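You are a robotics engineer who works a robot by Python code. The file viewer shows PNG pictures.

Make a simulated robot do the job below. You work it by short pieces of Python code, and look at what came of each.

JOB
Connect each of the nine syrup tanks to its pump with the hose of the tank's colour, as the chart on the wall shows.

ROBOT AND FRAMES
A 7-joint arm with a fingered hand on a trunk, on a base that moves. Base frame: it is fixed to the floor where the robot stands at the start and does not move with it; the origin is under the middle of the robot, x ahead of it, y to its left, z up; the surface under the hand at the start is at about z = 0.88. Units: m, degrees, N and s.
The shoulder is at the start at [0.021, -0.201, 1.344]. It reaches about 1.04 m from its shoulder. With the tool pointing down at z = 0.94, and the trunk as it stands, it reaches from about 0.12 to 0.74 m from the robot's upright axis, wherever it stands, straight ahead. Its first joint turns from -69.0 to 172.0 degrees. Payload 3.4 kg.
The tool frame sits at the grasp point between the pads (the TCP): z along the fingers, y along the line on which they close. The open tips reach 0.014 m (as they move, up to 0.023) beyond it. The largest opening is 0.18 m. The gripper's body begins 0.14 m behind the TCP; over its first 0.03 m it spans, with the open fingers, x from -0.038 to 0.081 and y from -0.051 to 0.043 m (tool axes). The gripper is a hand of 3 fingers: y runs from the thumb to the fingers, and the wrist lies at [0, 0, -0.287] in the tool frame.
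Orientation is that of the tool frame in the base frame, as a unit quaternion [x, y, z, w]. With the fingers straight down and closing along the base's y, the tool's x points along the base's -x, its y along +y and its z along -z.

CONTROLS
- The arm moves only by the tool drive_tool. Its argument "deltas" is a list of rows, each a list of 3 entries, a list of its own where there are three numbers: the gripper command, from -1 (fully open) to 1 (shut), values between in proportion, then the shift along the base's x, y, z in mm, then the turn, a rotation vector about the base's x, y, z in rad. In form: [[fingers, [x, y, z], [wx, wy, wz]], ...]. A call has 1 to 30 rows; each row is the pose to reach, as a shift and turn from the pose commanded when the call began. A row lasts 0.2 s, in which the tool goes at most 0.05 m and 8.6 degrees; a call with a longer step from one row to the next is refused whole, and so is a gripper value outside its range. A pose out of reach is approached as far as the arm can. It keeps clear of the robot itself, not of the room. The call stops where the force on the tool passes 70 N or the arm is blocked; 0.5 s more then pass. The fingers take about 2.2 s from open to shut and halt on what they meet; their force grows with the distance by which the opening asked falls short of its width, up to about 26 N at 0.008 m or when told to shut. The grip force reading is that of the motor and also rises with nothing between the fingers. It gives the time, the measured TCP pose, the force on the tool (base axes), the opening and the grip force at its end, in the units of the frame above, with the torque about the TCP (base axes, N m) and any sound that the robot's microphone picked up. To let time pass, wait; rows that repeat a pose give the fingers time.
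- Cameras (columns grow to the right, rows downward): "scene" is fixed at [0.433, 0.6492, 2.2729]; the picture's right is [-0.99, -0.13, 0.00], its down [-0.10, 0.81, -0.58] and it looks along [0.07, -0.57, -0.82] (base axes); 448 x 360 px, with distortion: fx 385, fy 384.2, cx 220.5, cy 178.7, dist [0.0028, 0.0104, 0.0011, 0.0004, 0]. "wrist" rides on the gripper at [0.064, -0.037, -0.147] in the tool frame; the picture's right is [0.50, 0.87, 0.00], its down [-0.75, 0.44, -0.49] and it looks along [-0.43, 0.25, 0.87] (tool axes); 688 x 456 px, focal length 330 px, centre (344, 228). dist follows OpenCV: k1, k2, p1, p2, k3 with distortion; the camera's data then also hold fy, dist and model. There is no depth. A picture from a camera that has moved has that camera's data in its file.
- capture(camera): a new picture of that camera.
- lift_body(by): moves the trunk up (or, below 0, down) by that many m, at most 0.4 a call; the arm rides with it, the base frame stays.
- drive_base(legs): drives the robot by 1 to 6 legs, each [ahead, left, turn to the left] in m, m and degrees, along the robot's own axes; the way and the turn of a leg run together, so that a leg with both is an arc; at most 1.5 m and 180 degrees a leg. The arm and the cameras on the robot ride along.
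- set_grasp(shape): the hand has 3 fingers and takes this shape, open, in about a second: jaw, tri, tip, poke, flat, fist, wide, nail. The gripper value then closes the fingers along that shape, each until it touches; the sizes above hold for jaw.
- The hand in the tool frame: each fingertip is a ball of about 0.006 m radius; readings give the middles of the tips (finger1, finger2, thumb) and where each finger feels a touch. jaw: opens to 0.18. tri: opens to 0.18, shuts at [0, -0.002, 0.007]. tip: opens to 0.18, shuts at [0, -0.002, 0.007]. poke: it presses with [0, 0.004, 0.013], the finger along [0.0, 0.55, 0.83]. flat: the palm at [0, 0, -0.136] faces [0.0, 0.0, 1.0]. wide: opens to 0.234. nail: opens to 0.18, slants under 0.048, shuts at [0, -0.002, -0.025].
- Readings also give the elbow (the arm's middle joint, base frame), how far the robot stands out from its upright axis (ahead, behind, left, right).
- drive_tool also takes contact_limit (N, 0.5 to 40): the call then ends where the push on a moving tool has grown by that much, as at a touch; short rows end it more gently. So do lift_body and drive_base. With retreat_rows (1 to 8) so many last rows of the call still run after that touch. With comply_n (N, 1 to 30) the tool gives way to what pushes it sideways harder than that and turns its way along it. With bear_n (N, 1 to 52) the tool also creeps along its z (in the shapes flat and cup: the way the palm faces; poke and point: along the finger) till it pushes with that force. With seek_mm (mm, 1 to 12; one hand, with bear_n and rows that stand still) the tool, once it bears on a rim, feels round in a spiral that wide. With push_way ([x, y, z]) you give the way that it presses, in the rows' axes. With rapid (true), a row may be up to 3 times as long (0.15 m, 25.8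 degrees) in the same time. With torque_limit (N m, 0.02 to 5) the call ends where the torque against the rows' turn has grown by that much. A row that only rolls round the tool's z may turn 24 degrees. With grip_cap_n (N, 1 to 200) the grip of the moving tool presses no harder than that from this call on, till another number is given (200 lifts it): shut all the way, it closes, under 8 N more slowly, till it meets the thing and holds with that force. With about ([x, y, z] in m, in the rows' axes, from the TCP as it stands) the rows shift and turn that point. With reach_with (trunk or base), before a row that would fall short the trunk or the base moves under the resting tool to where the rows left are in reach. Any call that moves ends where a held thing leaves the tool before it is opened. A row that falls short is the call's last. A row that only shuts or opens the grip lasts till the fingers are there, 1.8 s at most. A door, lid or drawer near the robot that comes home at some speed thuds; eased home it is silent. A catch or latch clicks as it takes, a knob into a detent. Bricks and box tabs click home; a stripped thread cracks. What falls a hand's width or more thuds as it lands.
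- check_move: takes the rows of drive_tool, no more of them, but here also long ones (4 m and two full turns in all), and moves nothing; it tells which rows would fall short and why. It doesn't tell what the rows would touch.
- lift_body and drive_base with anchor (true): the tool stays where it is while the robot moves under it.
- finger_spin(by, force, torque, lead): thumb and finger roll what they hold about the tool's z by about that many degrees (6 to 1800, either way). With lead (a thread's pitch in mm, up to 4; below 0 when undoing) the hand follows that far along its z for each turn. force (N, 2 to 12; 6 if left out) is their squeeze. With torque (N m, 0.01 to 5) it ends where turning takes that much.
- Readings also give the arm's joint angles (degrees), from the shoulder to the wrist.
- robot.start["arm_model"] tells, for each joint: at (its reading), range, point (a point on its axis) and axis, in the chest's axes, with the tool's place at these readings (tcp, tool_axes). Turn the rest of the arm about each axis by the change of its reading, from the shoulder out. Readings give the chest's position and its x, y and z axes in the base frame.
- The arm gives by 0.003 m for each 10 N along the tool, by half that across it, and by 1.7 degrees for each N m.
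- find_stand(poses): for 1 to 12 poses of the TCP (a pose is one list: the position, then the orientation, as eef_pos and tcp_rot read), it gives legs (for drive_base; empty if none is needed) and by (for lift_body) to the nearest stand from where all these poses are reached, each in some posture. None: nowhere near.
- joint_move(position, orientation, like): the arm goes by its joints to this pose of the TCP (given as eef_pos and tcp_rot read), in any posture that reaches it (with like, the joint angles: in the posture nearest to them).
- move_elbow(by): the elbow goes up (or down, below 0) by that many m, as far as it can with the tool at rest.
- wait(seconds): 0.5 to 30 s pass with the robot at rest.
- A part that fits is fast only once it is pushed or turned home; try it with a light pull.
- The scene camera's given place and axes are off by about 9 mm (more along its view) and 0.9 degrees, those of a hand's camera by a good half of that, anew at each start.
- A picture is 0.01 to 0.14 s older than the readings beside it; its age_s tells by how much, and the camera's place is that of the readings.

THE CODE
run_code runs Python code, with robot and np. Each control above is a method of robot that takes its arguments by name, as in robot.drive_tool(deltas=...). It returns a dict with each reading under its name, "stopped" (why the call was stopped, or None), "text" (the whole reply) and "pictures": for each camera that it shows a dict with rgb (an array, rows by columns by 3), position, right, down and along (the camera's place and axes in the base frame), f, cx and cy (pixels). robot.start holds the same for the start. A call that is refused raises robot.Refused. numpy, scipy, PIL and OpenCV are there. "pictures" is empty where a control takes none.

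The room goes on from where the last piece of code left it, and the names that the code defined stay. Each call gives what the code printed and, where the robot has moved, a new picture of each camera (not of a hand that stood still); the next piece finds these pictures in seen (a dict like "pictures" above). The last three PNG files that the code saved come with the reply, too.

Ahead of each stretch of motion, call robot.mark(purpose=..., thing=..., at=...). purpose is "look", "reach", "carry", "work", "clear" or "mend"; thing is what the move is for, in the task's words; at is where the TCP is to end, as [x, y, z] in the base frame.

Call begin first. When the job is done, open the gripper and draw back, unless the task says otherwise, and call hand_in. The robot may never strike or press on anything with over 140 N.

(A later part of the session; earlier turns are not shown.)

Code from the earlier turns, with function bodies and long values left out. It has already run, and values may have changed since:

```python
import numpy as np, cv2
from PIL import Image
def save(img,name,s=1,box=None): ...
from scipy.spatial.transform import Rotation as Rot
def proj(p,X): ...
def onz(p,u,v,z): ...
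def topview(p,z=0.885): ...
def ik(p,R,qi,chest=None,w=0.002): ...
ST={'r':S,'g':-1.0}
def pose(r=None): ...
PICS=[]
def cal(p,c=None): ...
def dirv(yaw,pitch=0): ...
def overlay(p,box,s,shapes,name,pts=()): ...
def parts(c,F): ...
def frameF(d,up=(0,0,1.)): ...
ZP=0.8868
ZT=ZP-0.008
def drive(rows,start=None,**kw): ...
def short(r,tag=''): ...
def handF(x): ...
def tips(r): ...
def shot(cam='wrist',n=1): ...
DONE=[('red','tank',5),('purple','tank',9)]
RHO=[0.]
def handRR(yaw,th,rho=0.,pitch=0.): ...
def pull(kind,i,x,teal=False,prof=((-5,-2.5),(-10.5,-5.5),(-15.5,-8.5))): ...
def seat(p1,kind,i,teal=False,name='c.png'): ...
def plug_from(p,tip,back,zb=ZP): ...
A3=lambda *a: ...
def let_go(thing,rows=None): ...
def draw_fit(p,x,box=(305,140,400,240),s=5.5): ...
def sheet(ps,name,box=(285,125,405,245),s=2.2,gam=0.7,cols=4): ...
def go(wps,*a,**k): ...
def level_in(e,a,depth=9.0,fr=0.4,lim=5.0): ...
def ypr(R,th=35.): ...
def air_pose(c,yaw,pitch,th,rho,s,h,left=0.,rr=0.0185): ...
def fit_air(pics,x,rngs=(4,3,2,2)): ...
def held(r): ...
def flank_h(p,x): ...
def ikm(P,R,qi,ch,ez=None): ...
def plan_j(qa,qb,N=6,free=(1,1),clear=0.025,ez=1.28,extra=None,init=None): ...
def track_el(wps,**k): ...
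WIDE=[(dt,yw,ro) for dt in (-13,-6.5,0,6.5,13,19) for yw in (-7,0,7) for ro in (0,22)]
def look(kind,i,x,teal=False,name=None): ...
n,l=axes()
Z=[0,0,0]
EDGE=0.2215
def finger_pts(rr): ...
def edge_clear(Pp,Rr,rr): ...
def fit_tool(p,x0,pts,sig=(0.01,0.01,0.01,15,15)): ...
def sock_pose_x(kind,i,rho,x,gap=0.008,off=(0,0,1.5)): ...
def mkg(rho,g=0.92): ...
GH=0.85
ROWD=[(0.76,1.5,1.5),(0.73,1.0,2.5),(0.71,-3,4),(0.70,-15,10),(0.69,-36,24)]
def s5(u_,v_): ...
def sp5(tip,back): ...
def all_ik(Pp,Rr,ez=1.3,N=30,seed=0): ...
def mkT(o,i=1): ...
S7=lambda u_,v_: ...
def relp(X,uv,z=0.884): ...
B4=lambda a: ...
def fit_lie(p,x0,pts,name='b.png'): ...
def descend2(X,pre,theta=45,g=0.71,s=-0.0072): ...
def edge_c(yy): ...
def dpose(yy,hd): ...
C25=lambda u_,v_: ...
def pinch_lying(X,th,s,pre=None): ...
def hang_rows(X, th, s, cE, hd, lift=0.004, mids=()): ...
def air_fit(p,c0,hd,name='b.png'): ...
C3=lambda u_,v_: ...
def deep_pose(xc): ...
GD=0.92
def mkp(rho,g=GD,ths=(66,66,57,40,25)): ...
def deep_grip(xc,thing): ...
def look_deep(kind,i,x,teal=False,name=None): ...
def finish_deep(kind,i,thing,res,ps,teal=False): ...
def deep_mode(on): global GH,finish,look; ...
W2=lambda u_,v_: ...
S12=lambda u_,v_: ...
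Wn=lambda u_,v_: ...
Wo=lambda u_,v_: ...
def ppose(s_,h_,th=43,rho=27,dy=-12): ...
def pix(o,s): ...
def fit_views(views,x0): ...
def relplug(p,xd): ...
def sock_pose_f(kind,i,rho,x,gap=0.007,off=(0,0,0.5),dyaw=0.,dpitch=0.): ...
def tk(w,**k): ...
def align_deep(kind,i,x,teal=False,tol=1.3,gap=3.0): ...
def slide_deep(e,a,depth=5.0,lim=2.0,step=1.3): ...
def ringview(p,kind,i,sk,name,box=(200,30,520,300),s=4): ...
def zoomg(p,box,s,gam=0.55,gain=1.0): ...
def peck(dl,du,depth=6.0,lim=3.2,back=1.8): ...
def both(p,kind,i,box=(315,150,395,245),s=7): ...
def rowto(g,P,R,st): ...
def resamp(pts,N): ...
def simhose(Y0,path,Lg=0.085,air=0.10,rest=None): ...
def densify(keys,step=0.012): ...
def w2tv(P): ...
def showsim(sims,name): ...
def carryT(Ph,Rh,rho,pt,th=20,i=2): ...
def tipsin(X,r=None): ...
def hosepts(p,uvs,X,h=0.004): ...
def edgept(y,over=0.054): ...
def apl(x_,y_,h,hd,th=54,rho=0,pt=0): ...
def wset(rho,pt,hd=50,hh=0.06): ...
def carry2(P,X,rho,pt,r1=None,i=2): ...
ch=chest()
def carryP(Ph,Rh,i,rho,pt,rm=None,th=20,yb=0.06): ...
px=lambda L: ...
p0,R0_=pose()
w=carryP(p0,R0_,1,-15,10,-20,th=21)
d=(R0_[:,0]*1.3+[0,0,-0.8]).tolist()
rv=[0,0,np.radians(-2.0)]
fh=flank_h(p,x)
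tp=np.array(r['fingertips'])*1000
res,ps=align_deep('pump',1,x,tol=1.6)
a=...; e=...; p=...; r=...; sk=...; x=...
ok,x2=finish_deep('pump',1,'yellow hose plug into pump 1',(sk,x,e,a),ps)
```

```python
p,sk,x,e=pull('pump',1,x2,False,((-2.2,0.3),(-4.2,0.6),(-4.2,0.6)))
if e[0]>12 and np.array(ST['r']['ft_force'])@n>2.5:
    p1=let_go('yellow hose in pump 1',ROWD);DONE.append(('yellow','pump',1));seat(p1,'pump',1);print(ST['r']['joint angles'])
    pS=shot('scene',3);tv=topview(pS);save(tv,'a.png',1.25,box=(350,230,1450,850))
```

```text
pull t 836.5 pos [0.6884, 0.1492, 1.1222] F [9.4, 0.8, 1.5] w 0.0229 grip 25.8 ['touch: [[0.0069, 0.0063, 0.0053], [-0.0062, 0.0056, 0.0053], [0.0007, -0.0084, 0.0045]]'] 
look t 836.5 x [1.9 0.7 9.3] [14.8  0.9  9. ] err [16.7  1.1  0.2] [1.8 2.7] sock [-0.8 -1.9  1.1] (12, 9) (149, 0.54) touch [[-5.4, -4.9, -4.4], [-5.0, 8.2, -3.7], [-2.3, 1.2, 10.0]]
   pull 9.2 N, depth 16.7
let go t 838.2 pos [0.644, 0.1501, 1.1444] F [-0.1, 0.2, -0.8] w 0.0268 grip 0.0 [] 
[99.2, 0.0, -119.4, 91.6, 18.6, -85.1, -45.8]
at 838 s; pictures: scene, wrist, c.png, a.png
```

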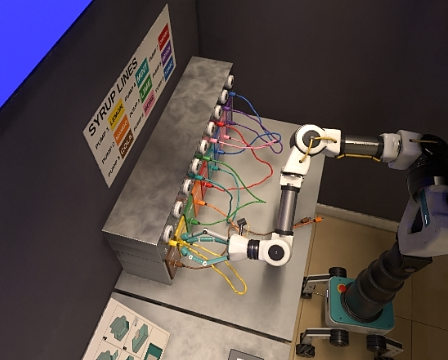

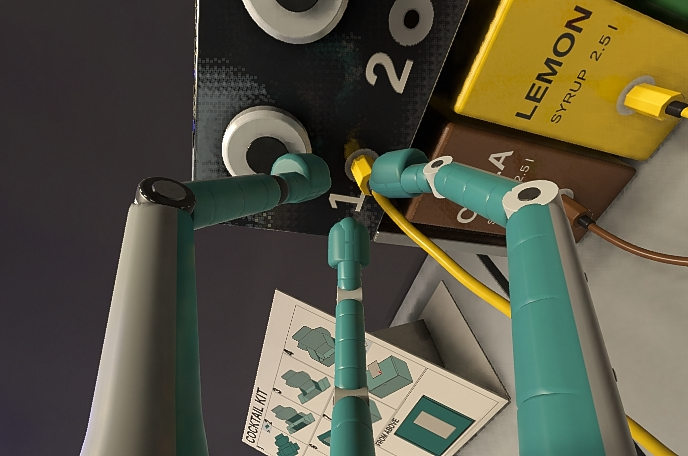

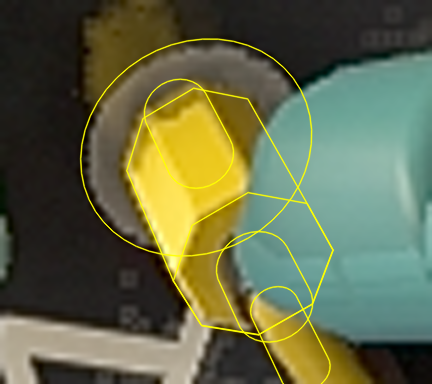

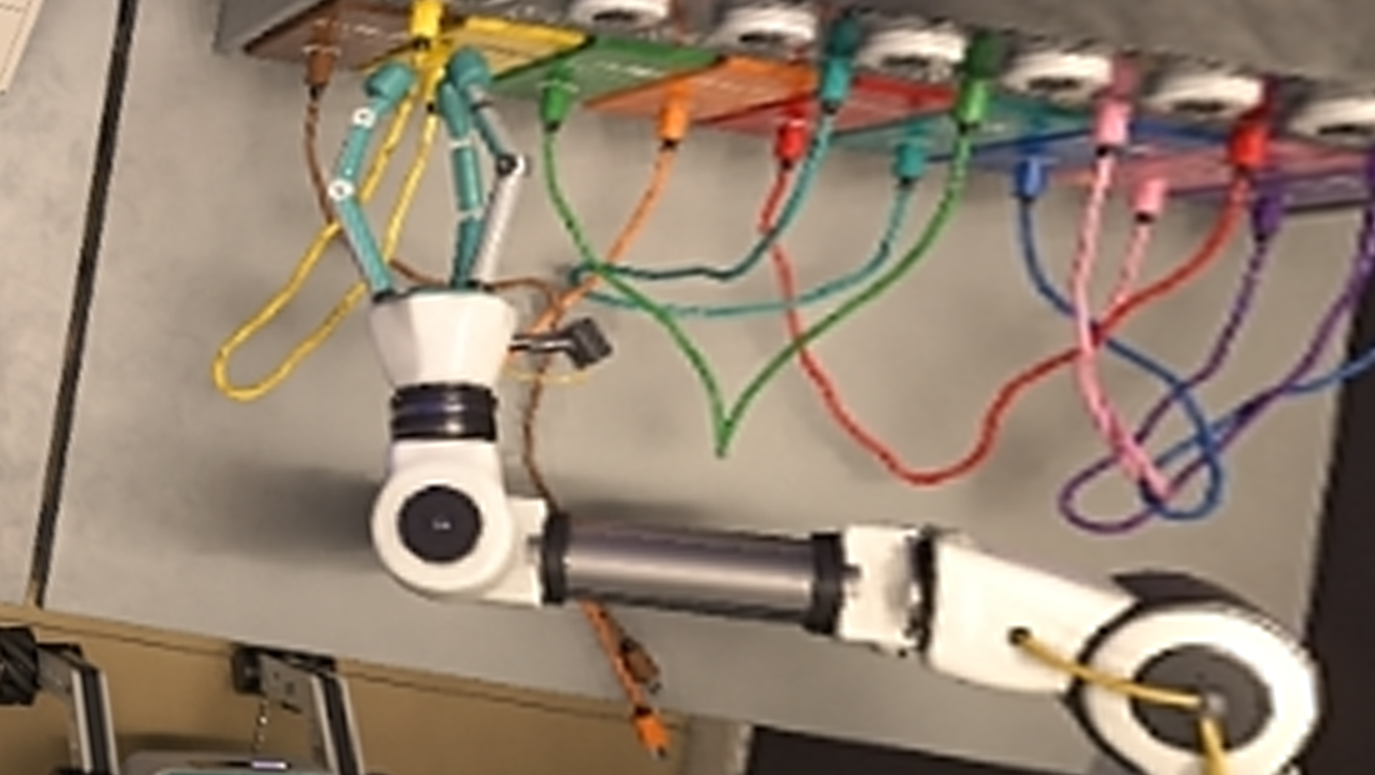

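```python
cand=[q for q in PICS if q.get('cam')=='wrist' and 800<q['r']['time']<814]
pO=cand[0];print([q['r']['time'] for q in cand])
X0=plug_from(pO,(409,99),(463,146));print(X0)
xo,rms,cnt=fit_air([pO],np.r_[X0[:2],ZP-0.002,X0[2],-6,6],rngs=(6,4,3,2,2));print(xo.round(4),rms,cnt,'overhang',(EDGE-xo[:3]@n)*1000)
vs=[pO]+[q for q in cand if q['r']['time'] in (811.7,810.3)][-2:]
xo2,rms,cnt=fit_air(vs,xo,rngs=(6,4,3,2,2));print(xo2.round(4),rms,cnt,'overhang',(EDGE-xo2[:3]@n)*1000)
for q,nm in ((vs[0],'a.png'),(vs[-1],'b.png')):
    u_=proj(cal(q),xo2[:3])[0].round().astype(int);overlay(q,(u_[0]-70,max(u_[1]-50,0),u_[0]+90,min(u_[1]+70,456)),5,list(parts(xo2[:3],frameF(dirv(xo2[3],xo2[4]))).values()),nm)
for dy in (0,-10):
  for th in (38,45,52):
    print(dy,th,[[round(edge_clear(*air_pose(xo2[:3],xo2[3]+dy,xo2[4],th,0,s_,h,rr=0.0152),0.0185),1) for h in (0,-2.5,-5,-7.5)] for s_ in (-5.8,-3)])
```

```text
[801.5, 810.3, 810.3, 811.7, 813.1]
[  0.1919  -0.1387 204.2715]
[  0.1809  -0.1456   0.8561 202.463    1.6523  -6.6776] 0.5381122684448812 [42] overhang 22.88365890196556
[  0.1807  -0.1458   0.8551 201.9685   0.5093  -4.7267] 0.2625820763863154 [39, 0, 0] overhang 23.13407036374976
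0 38 [[np.float64(-23.9), np.float64(-25.8), np.float64(-27.2), np.float64(-28.8)], [np.float64(-23.3), np.float64(-24.7), np.float64(-26.3), np.float64(-28.8)]]
0 45 [[np.float64(-20.7), np.float64(-23.1), np.float64(-24.9), np.float64(-26.4)], [np.float64(-20.6), np.float64(-22.4), np.float64(-24.0), np.float64(-25.5)]]
0 52 [[np.float64(-17.8), np.float64(-19.8), np.float64(-22.3), np.float64(-23.7)], [np.float64(-17.3), np.float64(-19.8), np.float64(-21.2), np.float64(-23.1)]]
-10 38 [[np.float64(-23.3), np.float64(-24.7), np.float64(-26.3), np.float64(-28.8)], [np.float64(-22.2), np.float64(-23.8), np.float64(-26.3), np.float64(-28.6)]]
-10 45 [[np.float64(-20.2), np.float64(-22.4), np.float64(-23.6), np.float64(-24.8)], [np.float64(-19.9), np.float64(-21.0), np.float64(-22.2), np.float64(-24.2)]]
-10 52 [[np.float64(-17.3), np.float64(-19.6), np.float64(-21.2), np.float64(-22.9)], [np.float64(-17.0), np.float64(-18.7), np.float64(-20.2), np.float64(-21.3)]]
at 838 s; pictures: a.png, b.png
```

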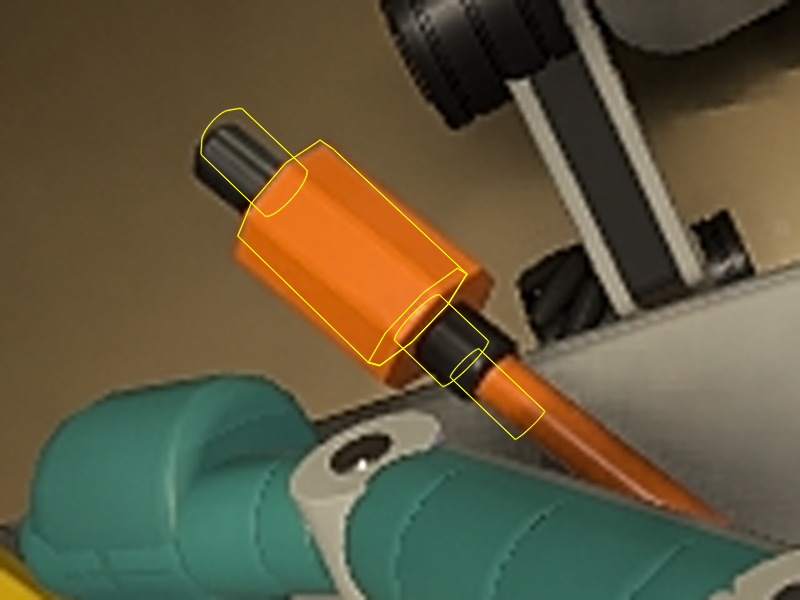

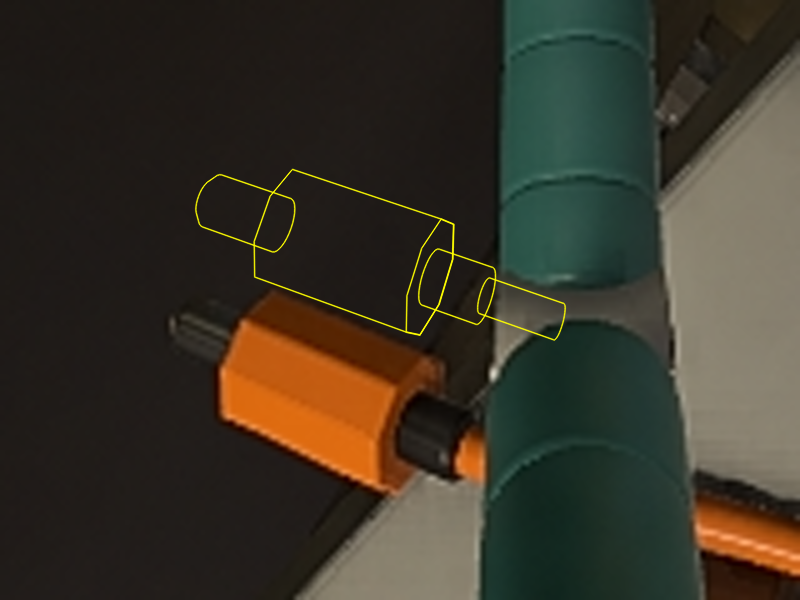

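```python
def pxf(q,x_,dx,dy,s):
    u_=proj(cal(q),x_[:3])[0].round().astype(int);o=(u_[0]-dx,max(u_[1]-dy,0));return lambda L:[(o[0]+a_/s-0.4,o[1]+b_/s-0.4) for a_,b_ in L]
fa,fb=pxf(vs[0],xo2,70,50,5),pxf(vs[-1],xo2,70,50,5)
views=[(vs[0],{'body':fa([(320,141),(400,203),(487,270),(492,285),(398,388),(388,384),(310,322),(235,255),(237,238)]),'col':fa([(515,345),(470,397),(495,325),(445,375)]),'pin':fa([(222,122),(196,150),(197,175),(255,140),(225,200)])}),
(vs[-1],{'body':fb([(272,292),(360,325),(443,360),(398,493),(310,458),(222,420),(220,372),(243,320)]),'col':fb([(455,402),(440,478)]),'pin':fb([(170,322),(200,302),(178,345)])})]
xo=fit_views(views,np.r_[0.191,-0.138,0.882,204,-12,0]);print('overhang',(EDGE-xo[:3]@n)*1000)
for q,nm in ((vs[0],'a.png'),(vs[-1],'b.png')):
    u_=proj(cal(q),xo[:3])[0].round().astype(int);overlay(q,(u_[0]-70,max(u_[1]-50,0),u_[0]+90,min(u_[1]+60,456)),4,list(parts(xo[:3],frameF(dirv(xo[3],xo[4]))).values()),nm)
for dy in (0,-10):
  for th in (38,45,52):
    print(dy,th,[[float(round(edge_clear(*air_pose(xo[:3],xo[3]+dy,xo[4],th,0,s_,h,rr=0.0152),0.0185),1)) for h in (0,-2.5,-5,-7.5)] for s_ in (-5.8,-3)])
```

```text
[  0.1893  -0.1403   0.8811 206.8389  -6.4099  -1.5926] [ 0.8  0.1  0.1 -0.7  0.1  0.   0.4  0.7  1.  -0.5 -0.5  0.2 -0.8  0.8
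  0.2 -0.5 -0.3 -0.2  0.5  0.5  1.5  1.1 -0.   0.6 -1.1 -1.1  0.8  0.5
 -1.  -0.8 -2.1 -0.1]
overhang 15.312496551847548
0 38 [[-9.9, -10.1, -10.4, -12.2], [-7.6, -7.8, -10.0, -12.5]]
0 45 [[-9.6, -11.5, -11.7, -11.9], [-8.9, -9.2, -9.4, -10.1]]
0 52 [[-8.9, -10.9, -12.9, -13.1], [-8.8, -10.4, -10.6, -10.8]]
-10 38 [[-7.4, -7.7, -9.7, -12.2], [-5.1, -7.5, -10.0, -12.5]]
-10 45 [[-8.8, -9.1, -9.3, -9.8], [-6.3, -6.5, -7.6, -10.1]]
-10 52 [[-8.5, -10.4, -10.7, -10.9], [-7.6, -7.9, -8.1, -8.4]]
at 838 s; pictures: a.png, b.png
```

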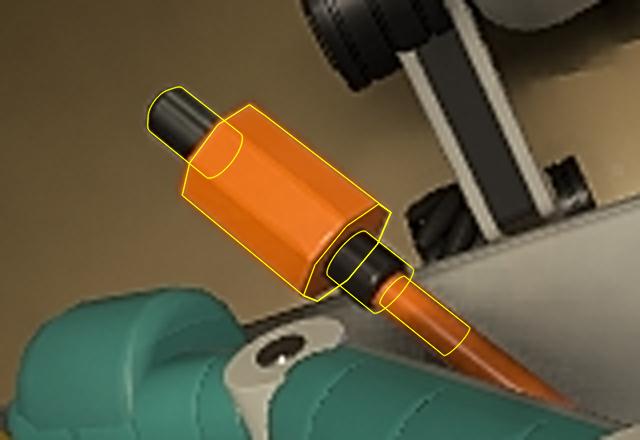

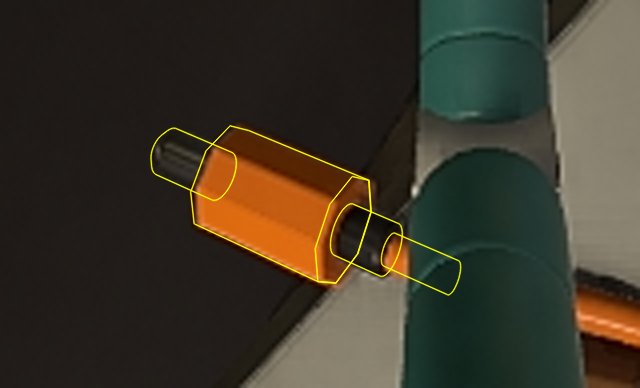

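```python
xo[4]=-9
def yawed(xo,dy,th,s_,h): 
    c=xo[:3]+dirv(xo[3],xo[4])*s_/1000;return air_pose(c,xo[3]+dy,xo[4],th,0,0,h,rr=0.0162)
for dy in (-12,-20,-28):
  for th in (52,60):
    print(dy,th,[[float(round(edge_clear(*yawed(xo,dy,th,s_,h),0.0175),1)) for h in (3,1.5,0)] for s_ in (2,4,6)])
deep_mode(False)
p0,R0_=pose();q0=np.array(ST['r']['joint angles']);HOSE_L=[(-0.62,0.03),(0.2,0.29)]
Pv,Rv=yawed(xo,-20,54,0,42);qv,m_,el=ikm(Pv,Rv,np.array([93,38,-120,100,-75,91,-145.]),ch,ez=1.29);print(Pv.round(3),qv.round(0),round(m_),el.round(2))
Pb=p0-n*0.035+[0,-0.003,0.025];qb=ik(Pb,R0_,q0,ch)[0]
mid=plan_j(qb,qv,N=7,free=(0.5,0.5),clear=0.025,ez=1.29,extra=lambda t,p_,R_:[max(0,0.985-p_[2])*10*(t<0.85)])
w=[(Pb,R0_,0.69)]+[(a_,b_,0.69) for a_,b_,_ in mid]+[(Pv,Rv,0.69)]
Q=track_el(w,vmax=0.045,wmax=8.5);print(len(Q))
```

```text
-12 52 [[-1.6, -1.8, -2.0], [0.1, -0.2, -0.4], [1.7, 1.3, -0.1]]
-12 60 [[-2.8, -3.0, -3.2], [-1.1, -1.4, -1.6], [0.5, 0.3, 0.1]]
-20 52 [[0.7, 0.4, 0.2], [2.3, 1.7, 0.2], [2.8, 1.3, -0.1]]
-20 60 [[-0.5, -0.7, -1.0], [1.1, 0.9, 0.7], [2.8, 2.5, 2.3]]
-28 52 [[3.0, 2.0, 0.5], [3.1, 1.7, 0.2], [2.8, 1.3, -0.1]]
-28 60 [[1.9, 1.6, 1.4], [3.5, 3.2, 2.8], [5.1, 3.9, 2.5]]
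[ 0.179 -0.142  0.933] [  92.   45. -112.  112.  -74.   84. -124.] 31 [ 0.21 -0.45  1.29]
[0.569 0.149 1.162] ypr [ 12. -13.  22.] [  99.   19. -117.  114.    2.  -71.  -55.] clear 0.013 el [ 0.29 -0.29  1.32]
[0.521 0.132 1.152] ypr [34. -5. 22.] [  97.   33. -118.  120.  -12.  -49.  -65.] clear 0.025 el [ 0.25 -0.39  1.3 ]
[0.469 0.105 1.125] ypr [56.  7. 19.] [  96.   45. -119.  122.  -24.  -25.  -75.] clear 0.125 el [ 0.21 -0.45  1.29]
[0.413 0.071 1.087] ypr [78. 19. 11.] [  97.   54. -119.  120.  -35.   -2.  -85.] clear 0.105 el [ 0.17 -0.49  1.29]
[0.356 0.029 1.044] ypr [98. 27. -3.] [  98.   58. -118.  117.  -45.   22.  -94.] clear 0.040 el [ 0.14 -0.51  1.29]
[ 0.297 -0.021  0.998] ypr [120.  27. -18.] [  98.   58. -116.  114.  -55.   44. -104.] clear 0.068 el [ 0.14 -0.51  1.29]
[ 0.237 -0.078  0.954] ypr [150.  17. -29.] [  97.   54. -113.  113.  -64.   65. -114.] clear 0.049 el [ 0.17 -0.49  1.29]
err 0.000 dq [ 5.  6.  6.  8.  8. 10.  8.] margin 17 q2 0..59 elbow z min 1.27 end [ 0.21 -0.44  1.32] wrist-rack 0.331 [ 102.   44. -122.  114.  -68.   79. -126.] every row is in reach
27
at 838 s; pictures: scene, wrist
```

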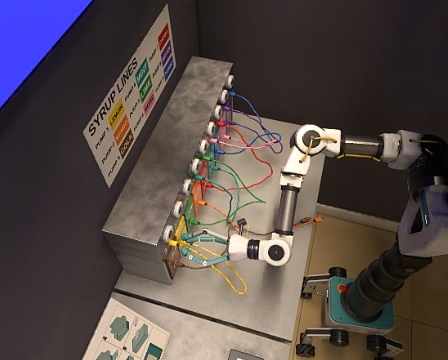

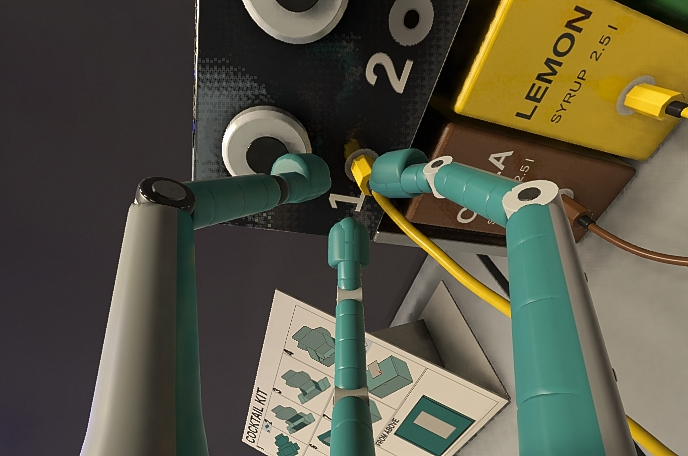

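```python
robot.mark(purpose='reach',thing='orange mango hose plug',at=yawed(xo,-20,54,3.5,1.5)[0].tolist())
r=go(w,vmax=0.045,wmax=8.5);print(r['joint angles'],r['elbow'])
p=shot(n=3);u_=proj(cal(p),xo[:3])[0].round().astype(int);o_=(u_[0]-80,u_[1]-70);print(o_)
overlay(p,(o_[0],o_[1],o_[0]+170,o_[1]+160),5,list(parts(xo[:3],frameF(dirv(xo[3],xo[4]))).values()),'a.png')
pS=shot('scene',3);tv=topview(pS);save(tv,'b.png',1.25,box=(350,230,1450,850))
```

```text
go t 843.8 pos [0.178, -0.1409, 0.9328] F [0.2, -0.6, -0.1] w 0.0264 grip 0.1 [] 
[99.3, 43.7, -117.6, 114.0, -69.6, 81.7, -123.5] [0.2139, -0.4491, 1.3013]
(np.int64(311), np.int64(131))
at 844 s; pictures: scene, wrist, a.png, b.png
```

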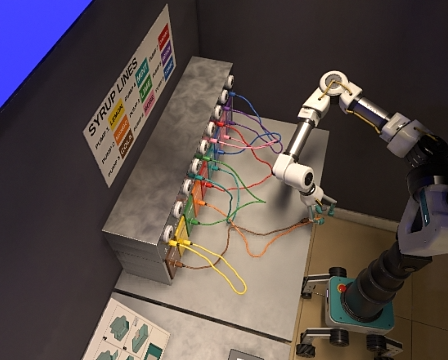

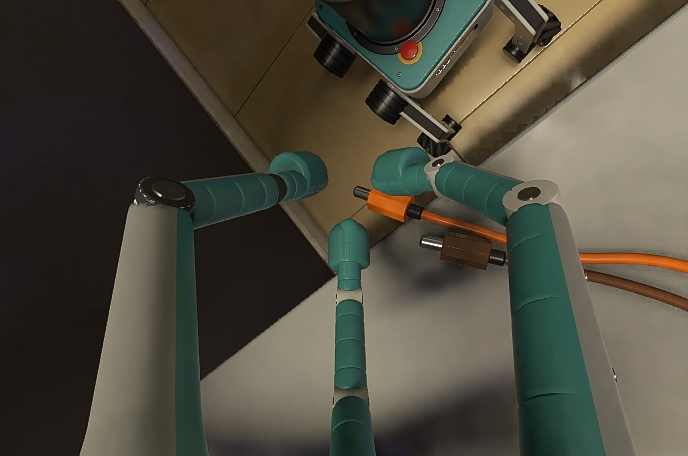

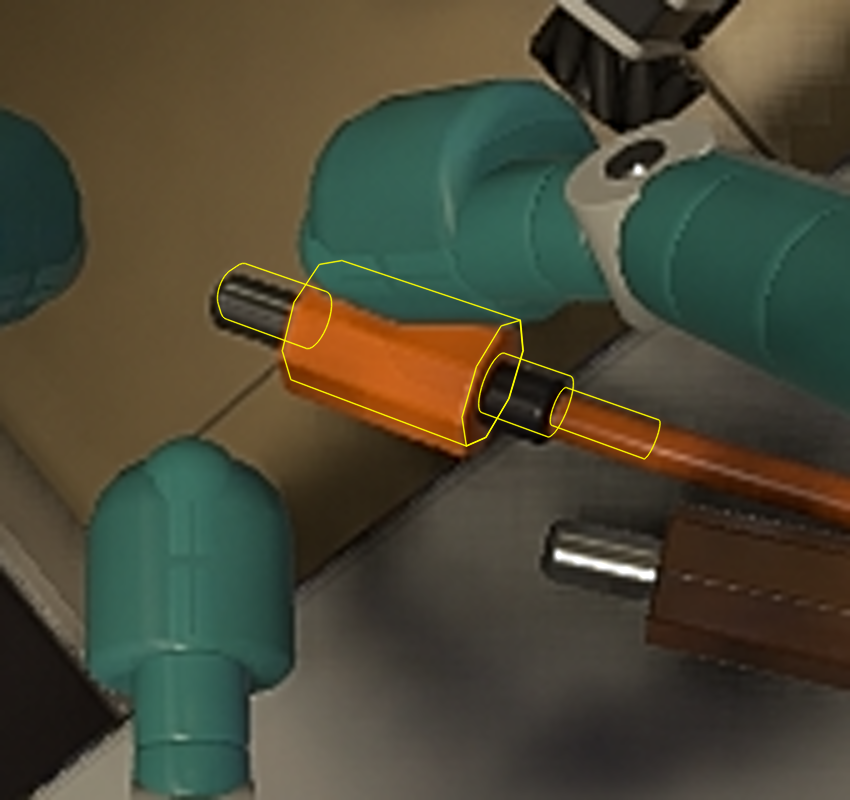

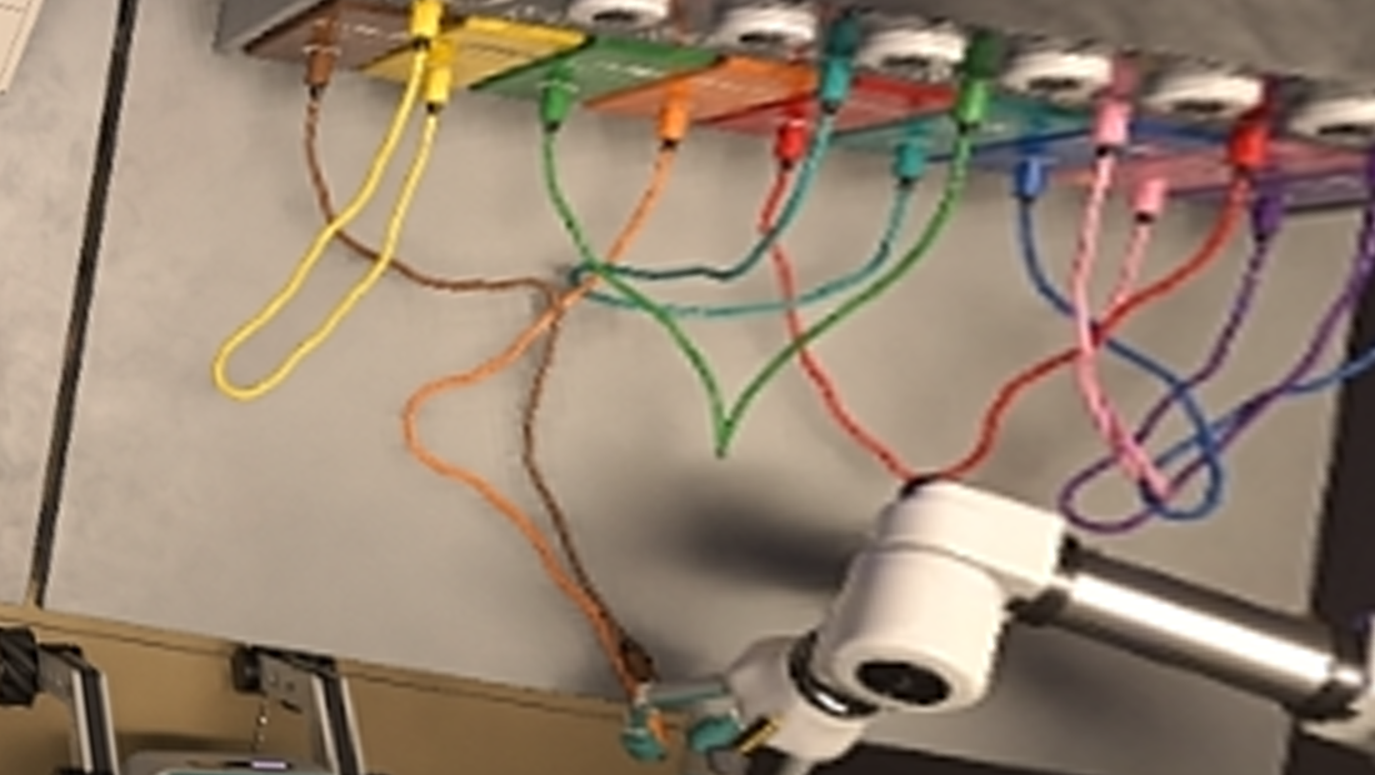

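```python
XBr=fit_lie(p,plug_from(p,(419,241),(506,259)),{'body':[(o_[0]+a_/5-0.4,o_[1]+b_/5-0.4) for a_,b_ in [(672,508),(646,640),(760,517),(760,668),(658,560)]],'pin':[(o_[0]+a_/5-0.4,o_[1]+b_/5-0.4) for a_,b_ in [(556,520),(542,565),(600,525),(600,590)]]},'c.png')
xo[:3]+=[0.0,-0.001,-0.0004]
Pp,Rp=yawed(xo,-20,54,3.5,1.0)
r=go([(Pp+[0,0,0.012],Rp,0.69)],vmax=0.014,tag='over')
r=go([(Pp,Rp,0.69)],vmax=0.003,ease=False,contact_limit=2.5,tag='down')
tl=((pose()[0]+np.array(r['fingertips'])@pose()[1].T-xo[:3])@frameF(dirv(xo[3],xo[4]))*1000).round(1);print(tl.tolist())
if tl[:2,2].max()<4.0:
    r=drive([[0.77,[0,0,-0.5],Z],[GH,[0,0,-0.8],Z],[GH,[0,0,-0.8],Z]],grip_cap_n=11);short(r,'close');tips(r)
    if held(r):
        cE=edgept(-0.128,0.055);hd=190;p0,R0_=pose()
        robot.mark(purpose='carry',thing='orange plug out over the edge, for a deeper grip',at=[cE[0],cE[1],0.883])
        Pe,Re=air_pose(np.r_[cE,0.872],hd,-16,50,0,3,0.5,rr=0.0162)
        r=go([((p0+Pe)/2+[0,0,0.004],R0_,GH),(Pe,Re,GH)],vmax=0.012,wmax=4,tag='hang');tips(r)
        robot.mark(purpose='reach',thing='orange plug, deeper grip',at=(pose()[0]+[0.015,0,-0.012]).tolist())
        r=drive([[0.76,Z,Z],[0.69,Z,Z],[0.69,Z,Z]]);short(r,'open')
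p=shot(n=3);Image.fromarray(zoomg(p,(290,130,470,300),5,0.7)).save('a.png')
```

```text
[  0.2423  -0.1289 213.7504] [ 0.2  0.1  0.4  0.4 -0.1  0.1 -0.2 -0.1 -0. ]
over t 845.2 pos [0.1814, -0.1439, 0.9024] F [-0.6, 0.6, 0.2] w 0.0264 grip 0.0 [] 
down t 846.4 pos [0.1833, -0.1423, 0.8908] F [-0.4, -0.7, -0.5] w 0.0264 grip 0.2 [] 
[[-5.3, -15.6, -2.0], [6.3, 16.0, 0.7], [22.1, -9.4, 16.0]]
close t 847.7 pos [0.1833, -0.1424, 0.8905] F [0.0, 0.4, 0.1] w 0.023 grip 11.3 ['touch: [[0.0082, 0.0052, 0.0043], [-0.0095, 0.0048, 0.0057], [-0.0018, -0.0081, 0.0045]]'] 
   tips [[12.4, 3.2, 5.0], [-13.5, 6.4, 6.4], [0.6, -11.6, 3.8]] D 16.4
hang t 849.3 pos [0.1449, -0.13, 0.8817] F [0.2, -0.3, -0.1] w 0.0212 grip 8.0 ['touch: [[0.0081, 0.0064, 0.0045], [-0.0082, 0.0056, 0.0058], [0.0003, -0.0071, 0.0051]]'] 
   tips [[13.0, 7.3, 6.2], [-13.1, 4.2, 5.9], [0.6, -10.4, 5.0]] D 16.1
open t 850.9 pos [0.1447, -0.1299, 0.8819] F [-0.6, 0.0, 1.0] w 0.0268 grip 0.2 ['mean force: [-0.3, 0.04, 0.23]']
at 851 s; pictures: scene, wrist, c.png, a.png
```

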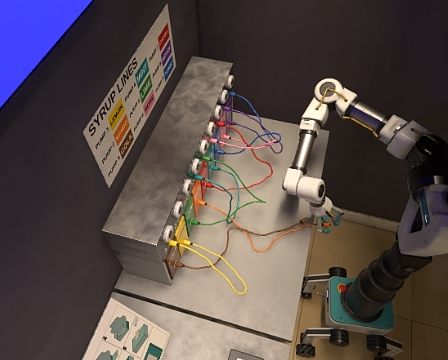

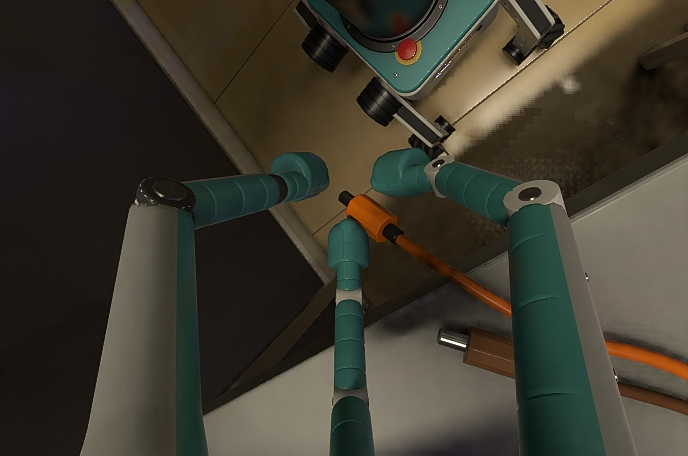

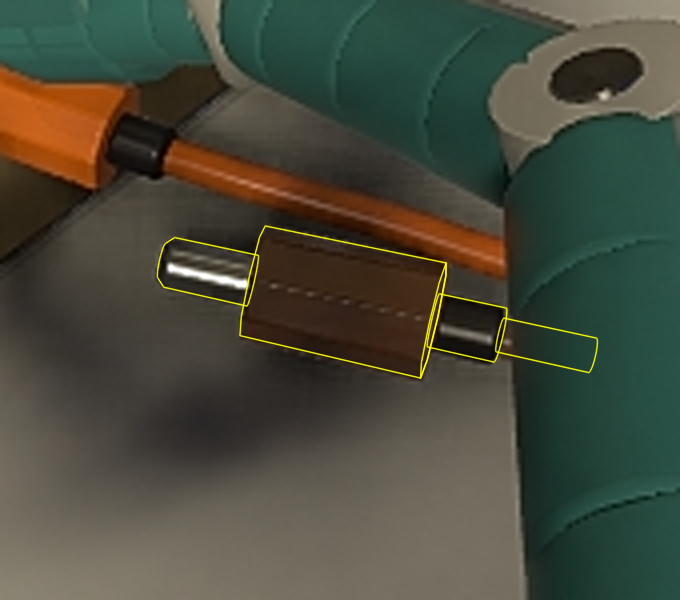

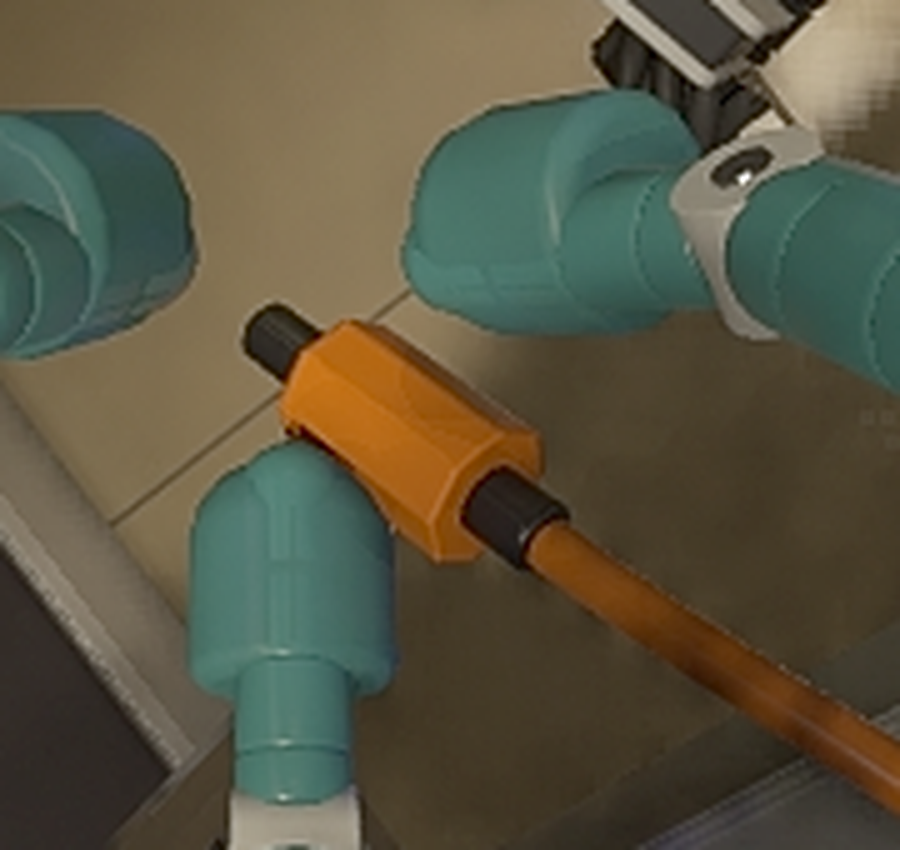

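```python
px=lambda L:[(290+a_/5-0.4,130+b_/5-0.4) for a_,b_ in L]
pts={'body':px([(348,320),(378,325),(460,380),(540,435),(543,470),(476,559),(440,562),(430,555),(282,415),(285,385),(305,345)]),'col':px([(500,468),(568,512),(525,570),(463,512),(535,489),(492,545)]),'pin':px([(272,305),(246,330),(245,350),(300,314),(265,370)]),'hose':px([(565,592),(595,548)])}
x3=fit_views([(p,pts)],np.r_[cE,0.86,195,-30,0])
def edgecheck(p,x3,uv):
    E_=onz(cal(p),*uv,ZT+0.003);print('edge crossing',E_.round(4),round((E_@n-EDGE)*1000,1))
    v_=x3[:3]-cal(p)['position'];v_/=np.linalg.norm(v_)
    for dl in (-0.003,0,0.003,0.006):
        c_=x3[:3]+v_*dl-dirv(x3[3],x3[4])*0.022;print(dl,'overhang %.1f'%((EDGE-(x3[:3]+v_*dl)@n)*1000),'chord',np.degrees([np.arctan2((c_-E_)[1],(c_-E_)[0])%(2*np.pi),np.arcsin((c_-E_)[2]/np.linalg.norm(c_-E_))]).round(1),np.linalg.norm(c_-E_).round(4))
    return v_
v_=edgecheck(p,x3,px([(835,742)])[0])
overlay(p,(290,130,470,300),5,list(parts(x3[:3],frameF(dirv(x3[3],x3[4]))@Rot.from_euler('x',x3[5],degrees=True).as_matrix()).values()),'a.png')
for dy in (1.5,-4): Pg,Rg=air_pose(x3[:3],x3[3]+dy,x3[4],36,0,-5.8,-7.5,rr=0.0152);print('edge clearance',edge_clear(Pg,Rg,0.0192),edge_clear(Pg,Rg,0.014))
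print(((pose()[0]+np.array(ST['r']['fingertips'])@pose()[1].T-x3[:3])@frameF(dirv(x3[3],x3[4]))*1000).round(1).tolist())
```

```text
[  0.1585  -0.1324   0.8637 200.9246 -27.1575   5.7044] [-0.2 -0.1 -0.   0.3 -0.2 -0.1  0.3  0.1  0.   0.2  0.5 -0.1 -0.2 -0.7
 -0.2 -0.4 -0.6 -0.2 -0.  -0.2 -0.  -0.1  0.7  0.2  0.2]
edge crossing [ 0.2085 -0.1153  0.8818] 0.4
-0.003 overhang 47.0 chord [195.8  -9.1] 0.0333
0 overhang 46.9 chord [197.6 -13.6] 0.0342
0.003 overhang 46.9 chord [199.4 -17.8] 0.0354
0.006 overhang 46.8 chord [201.1 -21.7] 0.0368
edge clearance -3.7644632549627133 -0.485209427415062
edge clearance -2.737249581089701 -0.07843815040975421
[[-1.6, -22.7, 7.4], [5.2, 10.2, 11.7], [20.3, -11.1, 31.4]]
at 851 s; pictures: a.png
```

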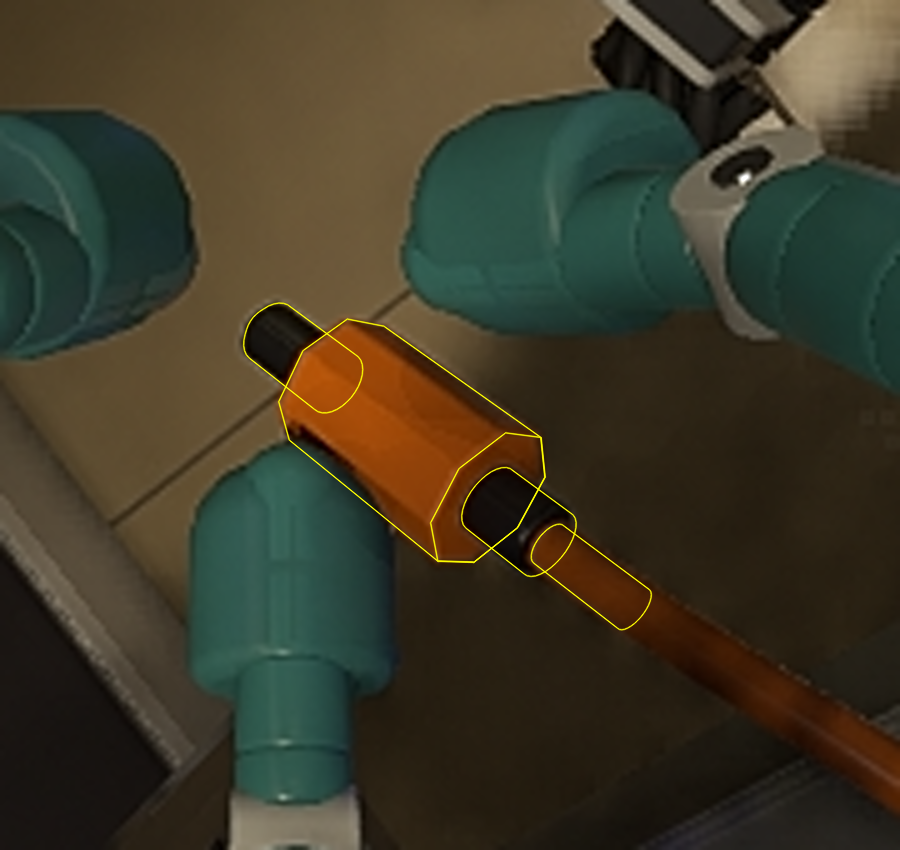

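```python
xc=x3.copy();xc[:3]+=v_*0.002
for th in (36,41):
  for dy in (0,-6):
    print(th,dy,[(ro,float(round(edge_clear(*air_pose(xc[:3],xc[3]+dy,xc[4],th,ro,-5.2,-7.3,rr=0.0152),0.0185),1))) for ro in (-20,-10,0,10,20)])
for ro in (-15,15):
    Pg,Rg=air_pose(xc[:3],xc[3]-4,xc[4],39,ro,-5.2,-7.3,rr=0.0152);print(ro,ypr(Rg).round(0),end=' ');Q=tk([(Pg,Rg,0.69)])
```

```text
36 0 [(-20, 4.8), (-10, 0.2), (0, -3.3), (10, -8.8), (20, -13.6)]
36 -6 [(-20, 3.7), (-10, 1.5), (0, -3.0), (10, -8.2), (20, -12.9)]
41 0 [(-20, 7.5), (-10, 2.0), (0, -1.8), (10, -6.7), (20, -11.6)]
41 -6 [(-20, 8.8), (-10, 3.7), (0, -0.4), (10, -6.1), (20, -10.9)]
-15 [-162.  -16.  -31.] err 0.000 n 4 dq [0. 6. 1. 2. 1. 3. 5.] margin 25 q6 75..80 elbow z min 1.28 end [ 0.26 -0.37  1.28] [  95.   30. -122.  114.  -81.   80. -109.]
15 [-164.   16.  -31.] err 0.000 n 5 dq [1. 2. 1. 2. 1. 1. 9.] margin 25 q6 74..75 elbow z min 1.26 end [ 0.2  -0.46  1.26] [  91.   47. -118.  114.  -76.   74. -147.]
at 851 s; pictures: none, as the robot has not moved
```

```python
def toolfit(p,xc,ro=0.,name='a.png'):
    F=p['R'].T@dirv(xc[3],xc[4]);x0=np.r_[p['R'].T@(xc[:3]-p['pos']),np.degrees(np.arctan2(-F[1],F[2])),np.degrees(np.arcsin(-F[0])),0]
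    fit_wide(p,x0,False,hyp=[(0,0,0),(0,0,22),(5,0,11),(-5,0,33)],span=9,sy=6);xr=p['xraw'];print('predicted',(x0[:3]*1000).round(1),x0[3:5].round(1),'fit',(xr[:3]*1000).round(1),xr[3:].round(1),p['fit'])
    Image.fromarray(draw_fit(p,xr,(290,130,430,270),6)).save(name);return xr,x0
Pm,Rm=air_pose(xc[:3],xc[3]-2,xc[4],38,-15,-1,8,rr=0.0152)
r=go([(Pm,Rm,0.69)],vmax=0.008,wmax=5,tag='over')
p=shot(n=3);xr,x0=toolfit(p,xc)
```

```text
over t 852.3 pos [0.1501, -0.1306, 0.8799] F [0.4, 0.1, 1.2] w 0.0279 grip 0.0 [] 
predicted [ 0.9 14.2 12.8] [37.4  1.9] fit [-1.7 11.4 11.4] [40.9  3.9 37.3] (281, 0.31)
at 852 s; pictures: scene, wrist, a.png
```

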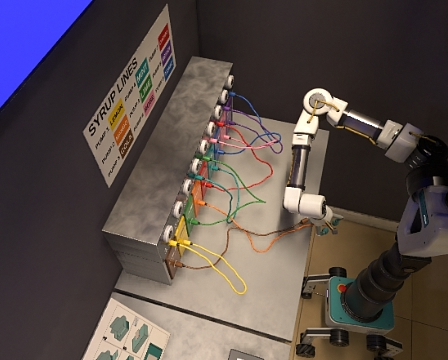

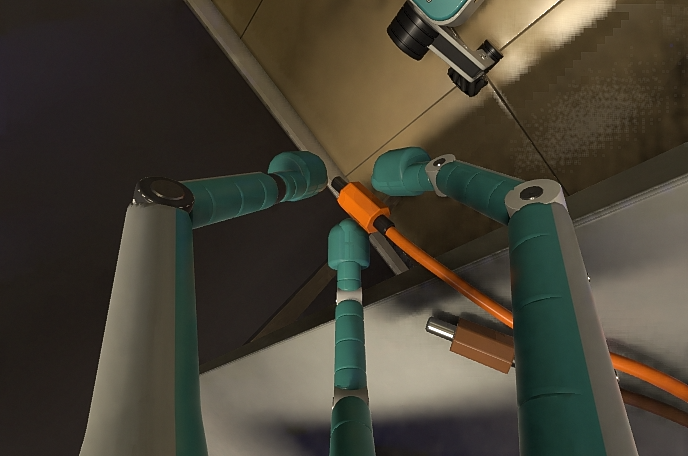

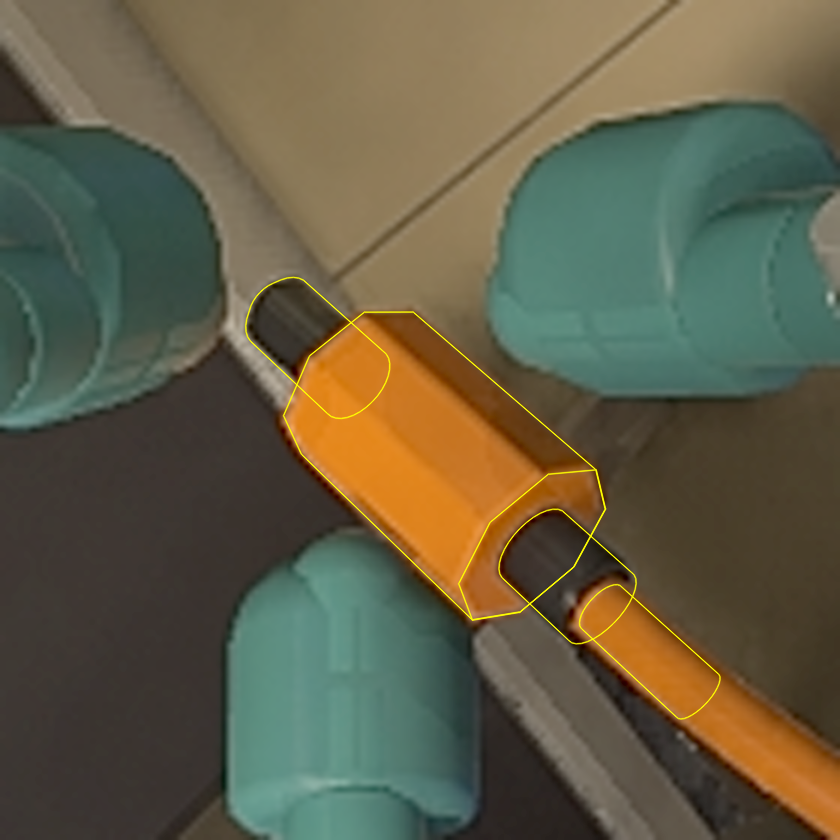

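```python
def retarget(p,xr,tgt):
    cw=p['pos']+p['R']@(xr[:3]+[-0.0002,0.0002,0.0005]);Fw=p['R']@handF(np.r_[xr[:5],0]);Rn=Fw@handF(np.r_[tgt[:5],0]).T
    Pn=cw-Rn@tgt[:3];dP=pose()[0]-p['pos'];return Pn+dP*0.5,Rn,np.r_[cw,np.degrees(np.arctan2(Fw[1,0],Fw[0,0]))%360,np.degrees(np.arcsin(Fw[2,0]))]
Pg,Rg,xc=retarget(p,xr,np.r_[0,-0.0016,0.0068,38,2,0]);print(xc.round(4),edge_clear(Pg,Rg,0.0185))
r=go([(Pg,Rg,0.69)],vmax=0.006,wmax=4,tag='under',contact_limit=4)
p=shot(n=3);xr,x0=toolfit(p,xc)
```

```text
[  0.1569  -0.1357   0.8644 202.009  -23.2901] 4.385305822383899
under t 853.5 pos [0.1608, -0.1316, 0.8697] F [1.2, -0.2, 0.9] w 0.0279 grip 0.0 [] 
predicted [-1.4 -1.   6.3] [37.8  2.1] fit [-0.5 -1.1  6. ] [38.2  2.1 -8.1] (233, 0.31)
at 853 s; pictures: scene, wrist, a.png
```

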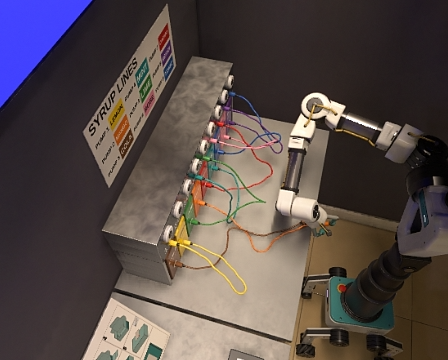

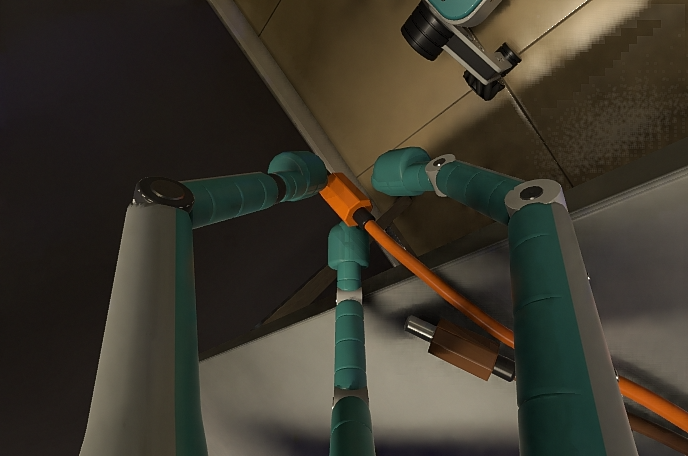

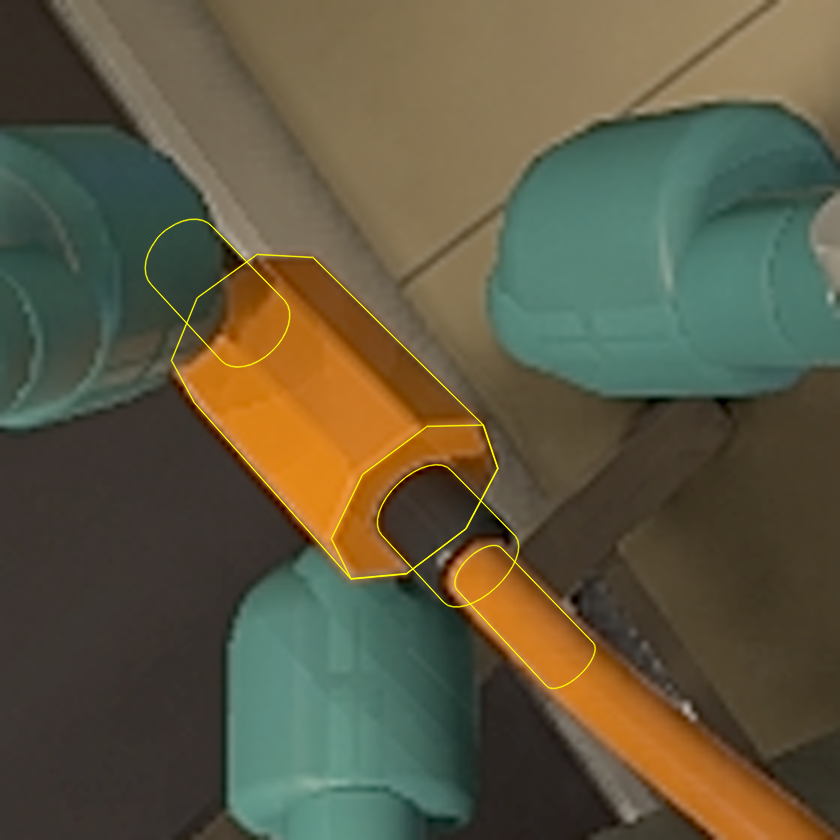

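```python
p0,R0_=pose();print(ypr(R0_,38).round(0),ST['r']['joint angles'])
def carryO(rho,pt,rm,th=15):
    P1,R1=sock_pose_f('pump',2,rho,np.r_[0.0015,0.001,0.008,th,-3,0],gap=0.007,off=(-0.8,-1.8,1.5))
    return [(p0+[-0.001,0.003,0.045],handRR(198,48,-14,0),GD),(A3(0.185,-0.07,0.995),handRR(168,37,-15,pt*0.5),GD),(A3(0.26,0.03,1.06),handRR(125,33,rm*0.9,pt),GD),(A3(0.40,0.10,1.115),handRR(76,29,rm,pt),GD),(A3(P1[0]-0.11,0.085,1.137),handRR(30,22,(rm+rho)/2,pt*0.5),GD),(P1-n*0.022+[0,0,0.003],R1,GD),(P1,R1,GD)]
for rho,pt,rm in ((-15,10,-20),(-5,8,-18),(0,6,-15),(-15,4,-20),(-10,0,-20)):
    print(rho,pt,rm,end=' ');Q=tk(carryO(rho,pt,rm),vmax=0.04,wmax=8)
```

```text
[-160.  -15.  -24.] [95.6, 27.6, -123.0, 111.1, -76.7, 82.8, -112.5]
-15 10 -20 err 0.000 n 32 dq [ 1.  5.  1.  7.  7. 11.  5.] margin 17 q6 -84..98 elbow z min 1.25 end [ 0.29 -0.28  1.25] [  89.   17. -109.  100.    6.  -81.  -57.]
-5 8 -18 err 0.000 n 32 dq [ 3.  5.  3.  7.  7. 11.  5.] margin 17 q6 -84..98 elbow z min 1.26 end [ 0.3  -0.26  1.31] [  99.   13. -119.  100.   15.  -81.  -58.]
0 6 -15 err 0.000 n 32 dq [ 4.  5.  4.  7.  6. 11.  5.] margin 18 q6 -83..97 elbow z min 1.27 end [ 0.29 -0.24  1.35] [ 105.    9. -127.  100.   21.  -80.  -56.]
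-15 4 -20 err 0.000 n 32 dq [ 3.  5.  3.  7.  7. 11.  5.] margin 18 q6 -81..97 elbow z min 1.27 end [ 0.3  -0.26  1.32] [ 102.   13. -124.  101.   14.  -78.  -44.]
-10 0 -20 err 0.000 n 32 dq [ 4.  5.  5.  7.  6. 11.  5.] margin 10 q6 -77..96 elbow z min 1.28 end [ 0.29 -0.23  1.38] [ 112.    7. -135.  102.   21.  -75.  -38.]
at 853 s; pictures: none, as the robot has not moved
```

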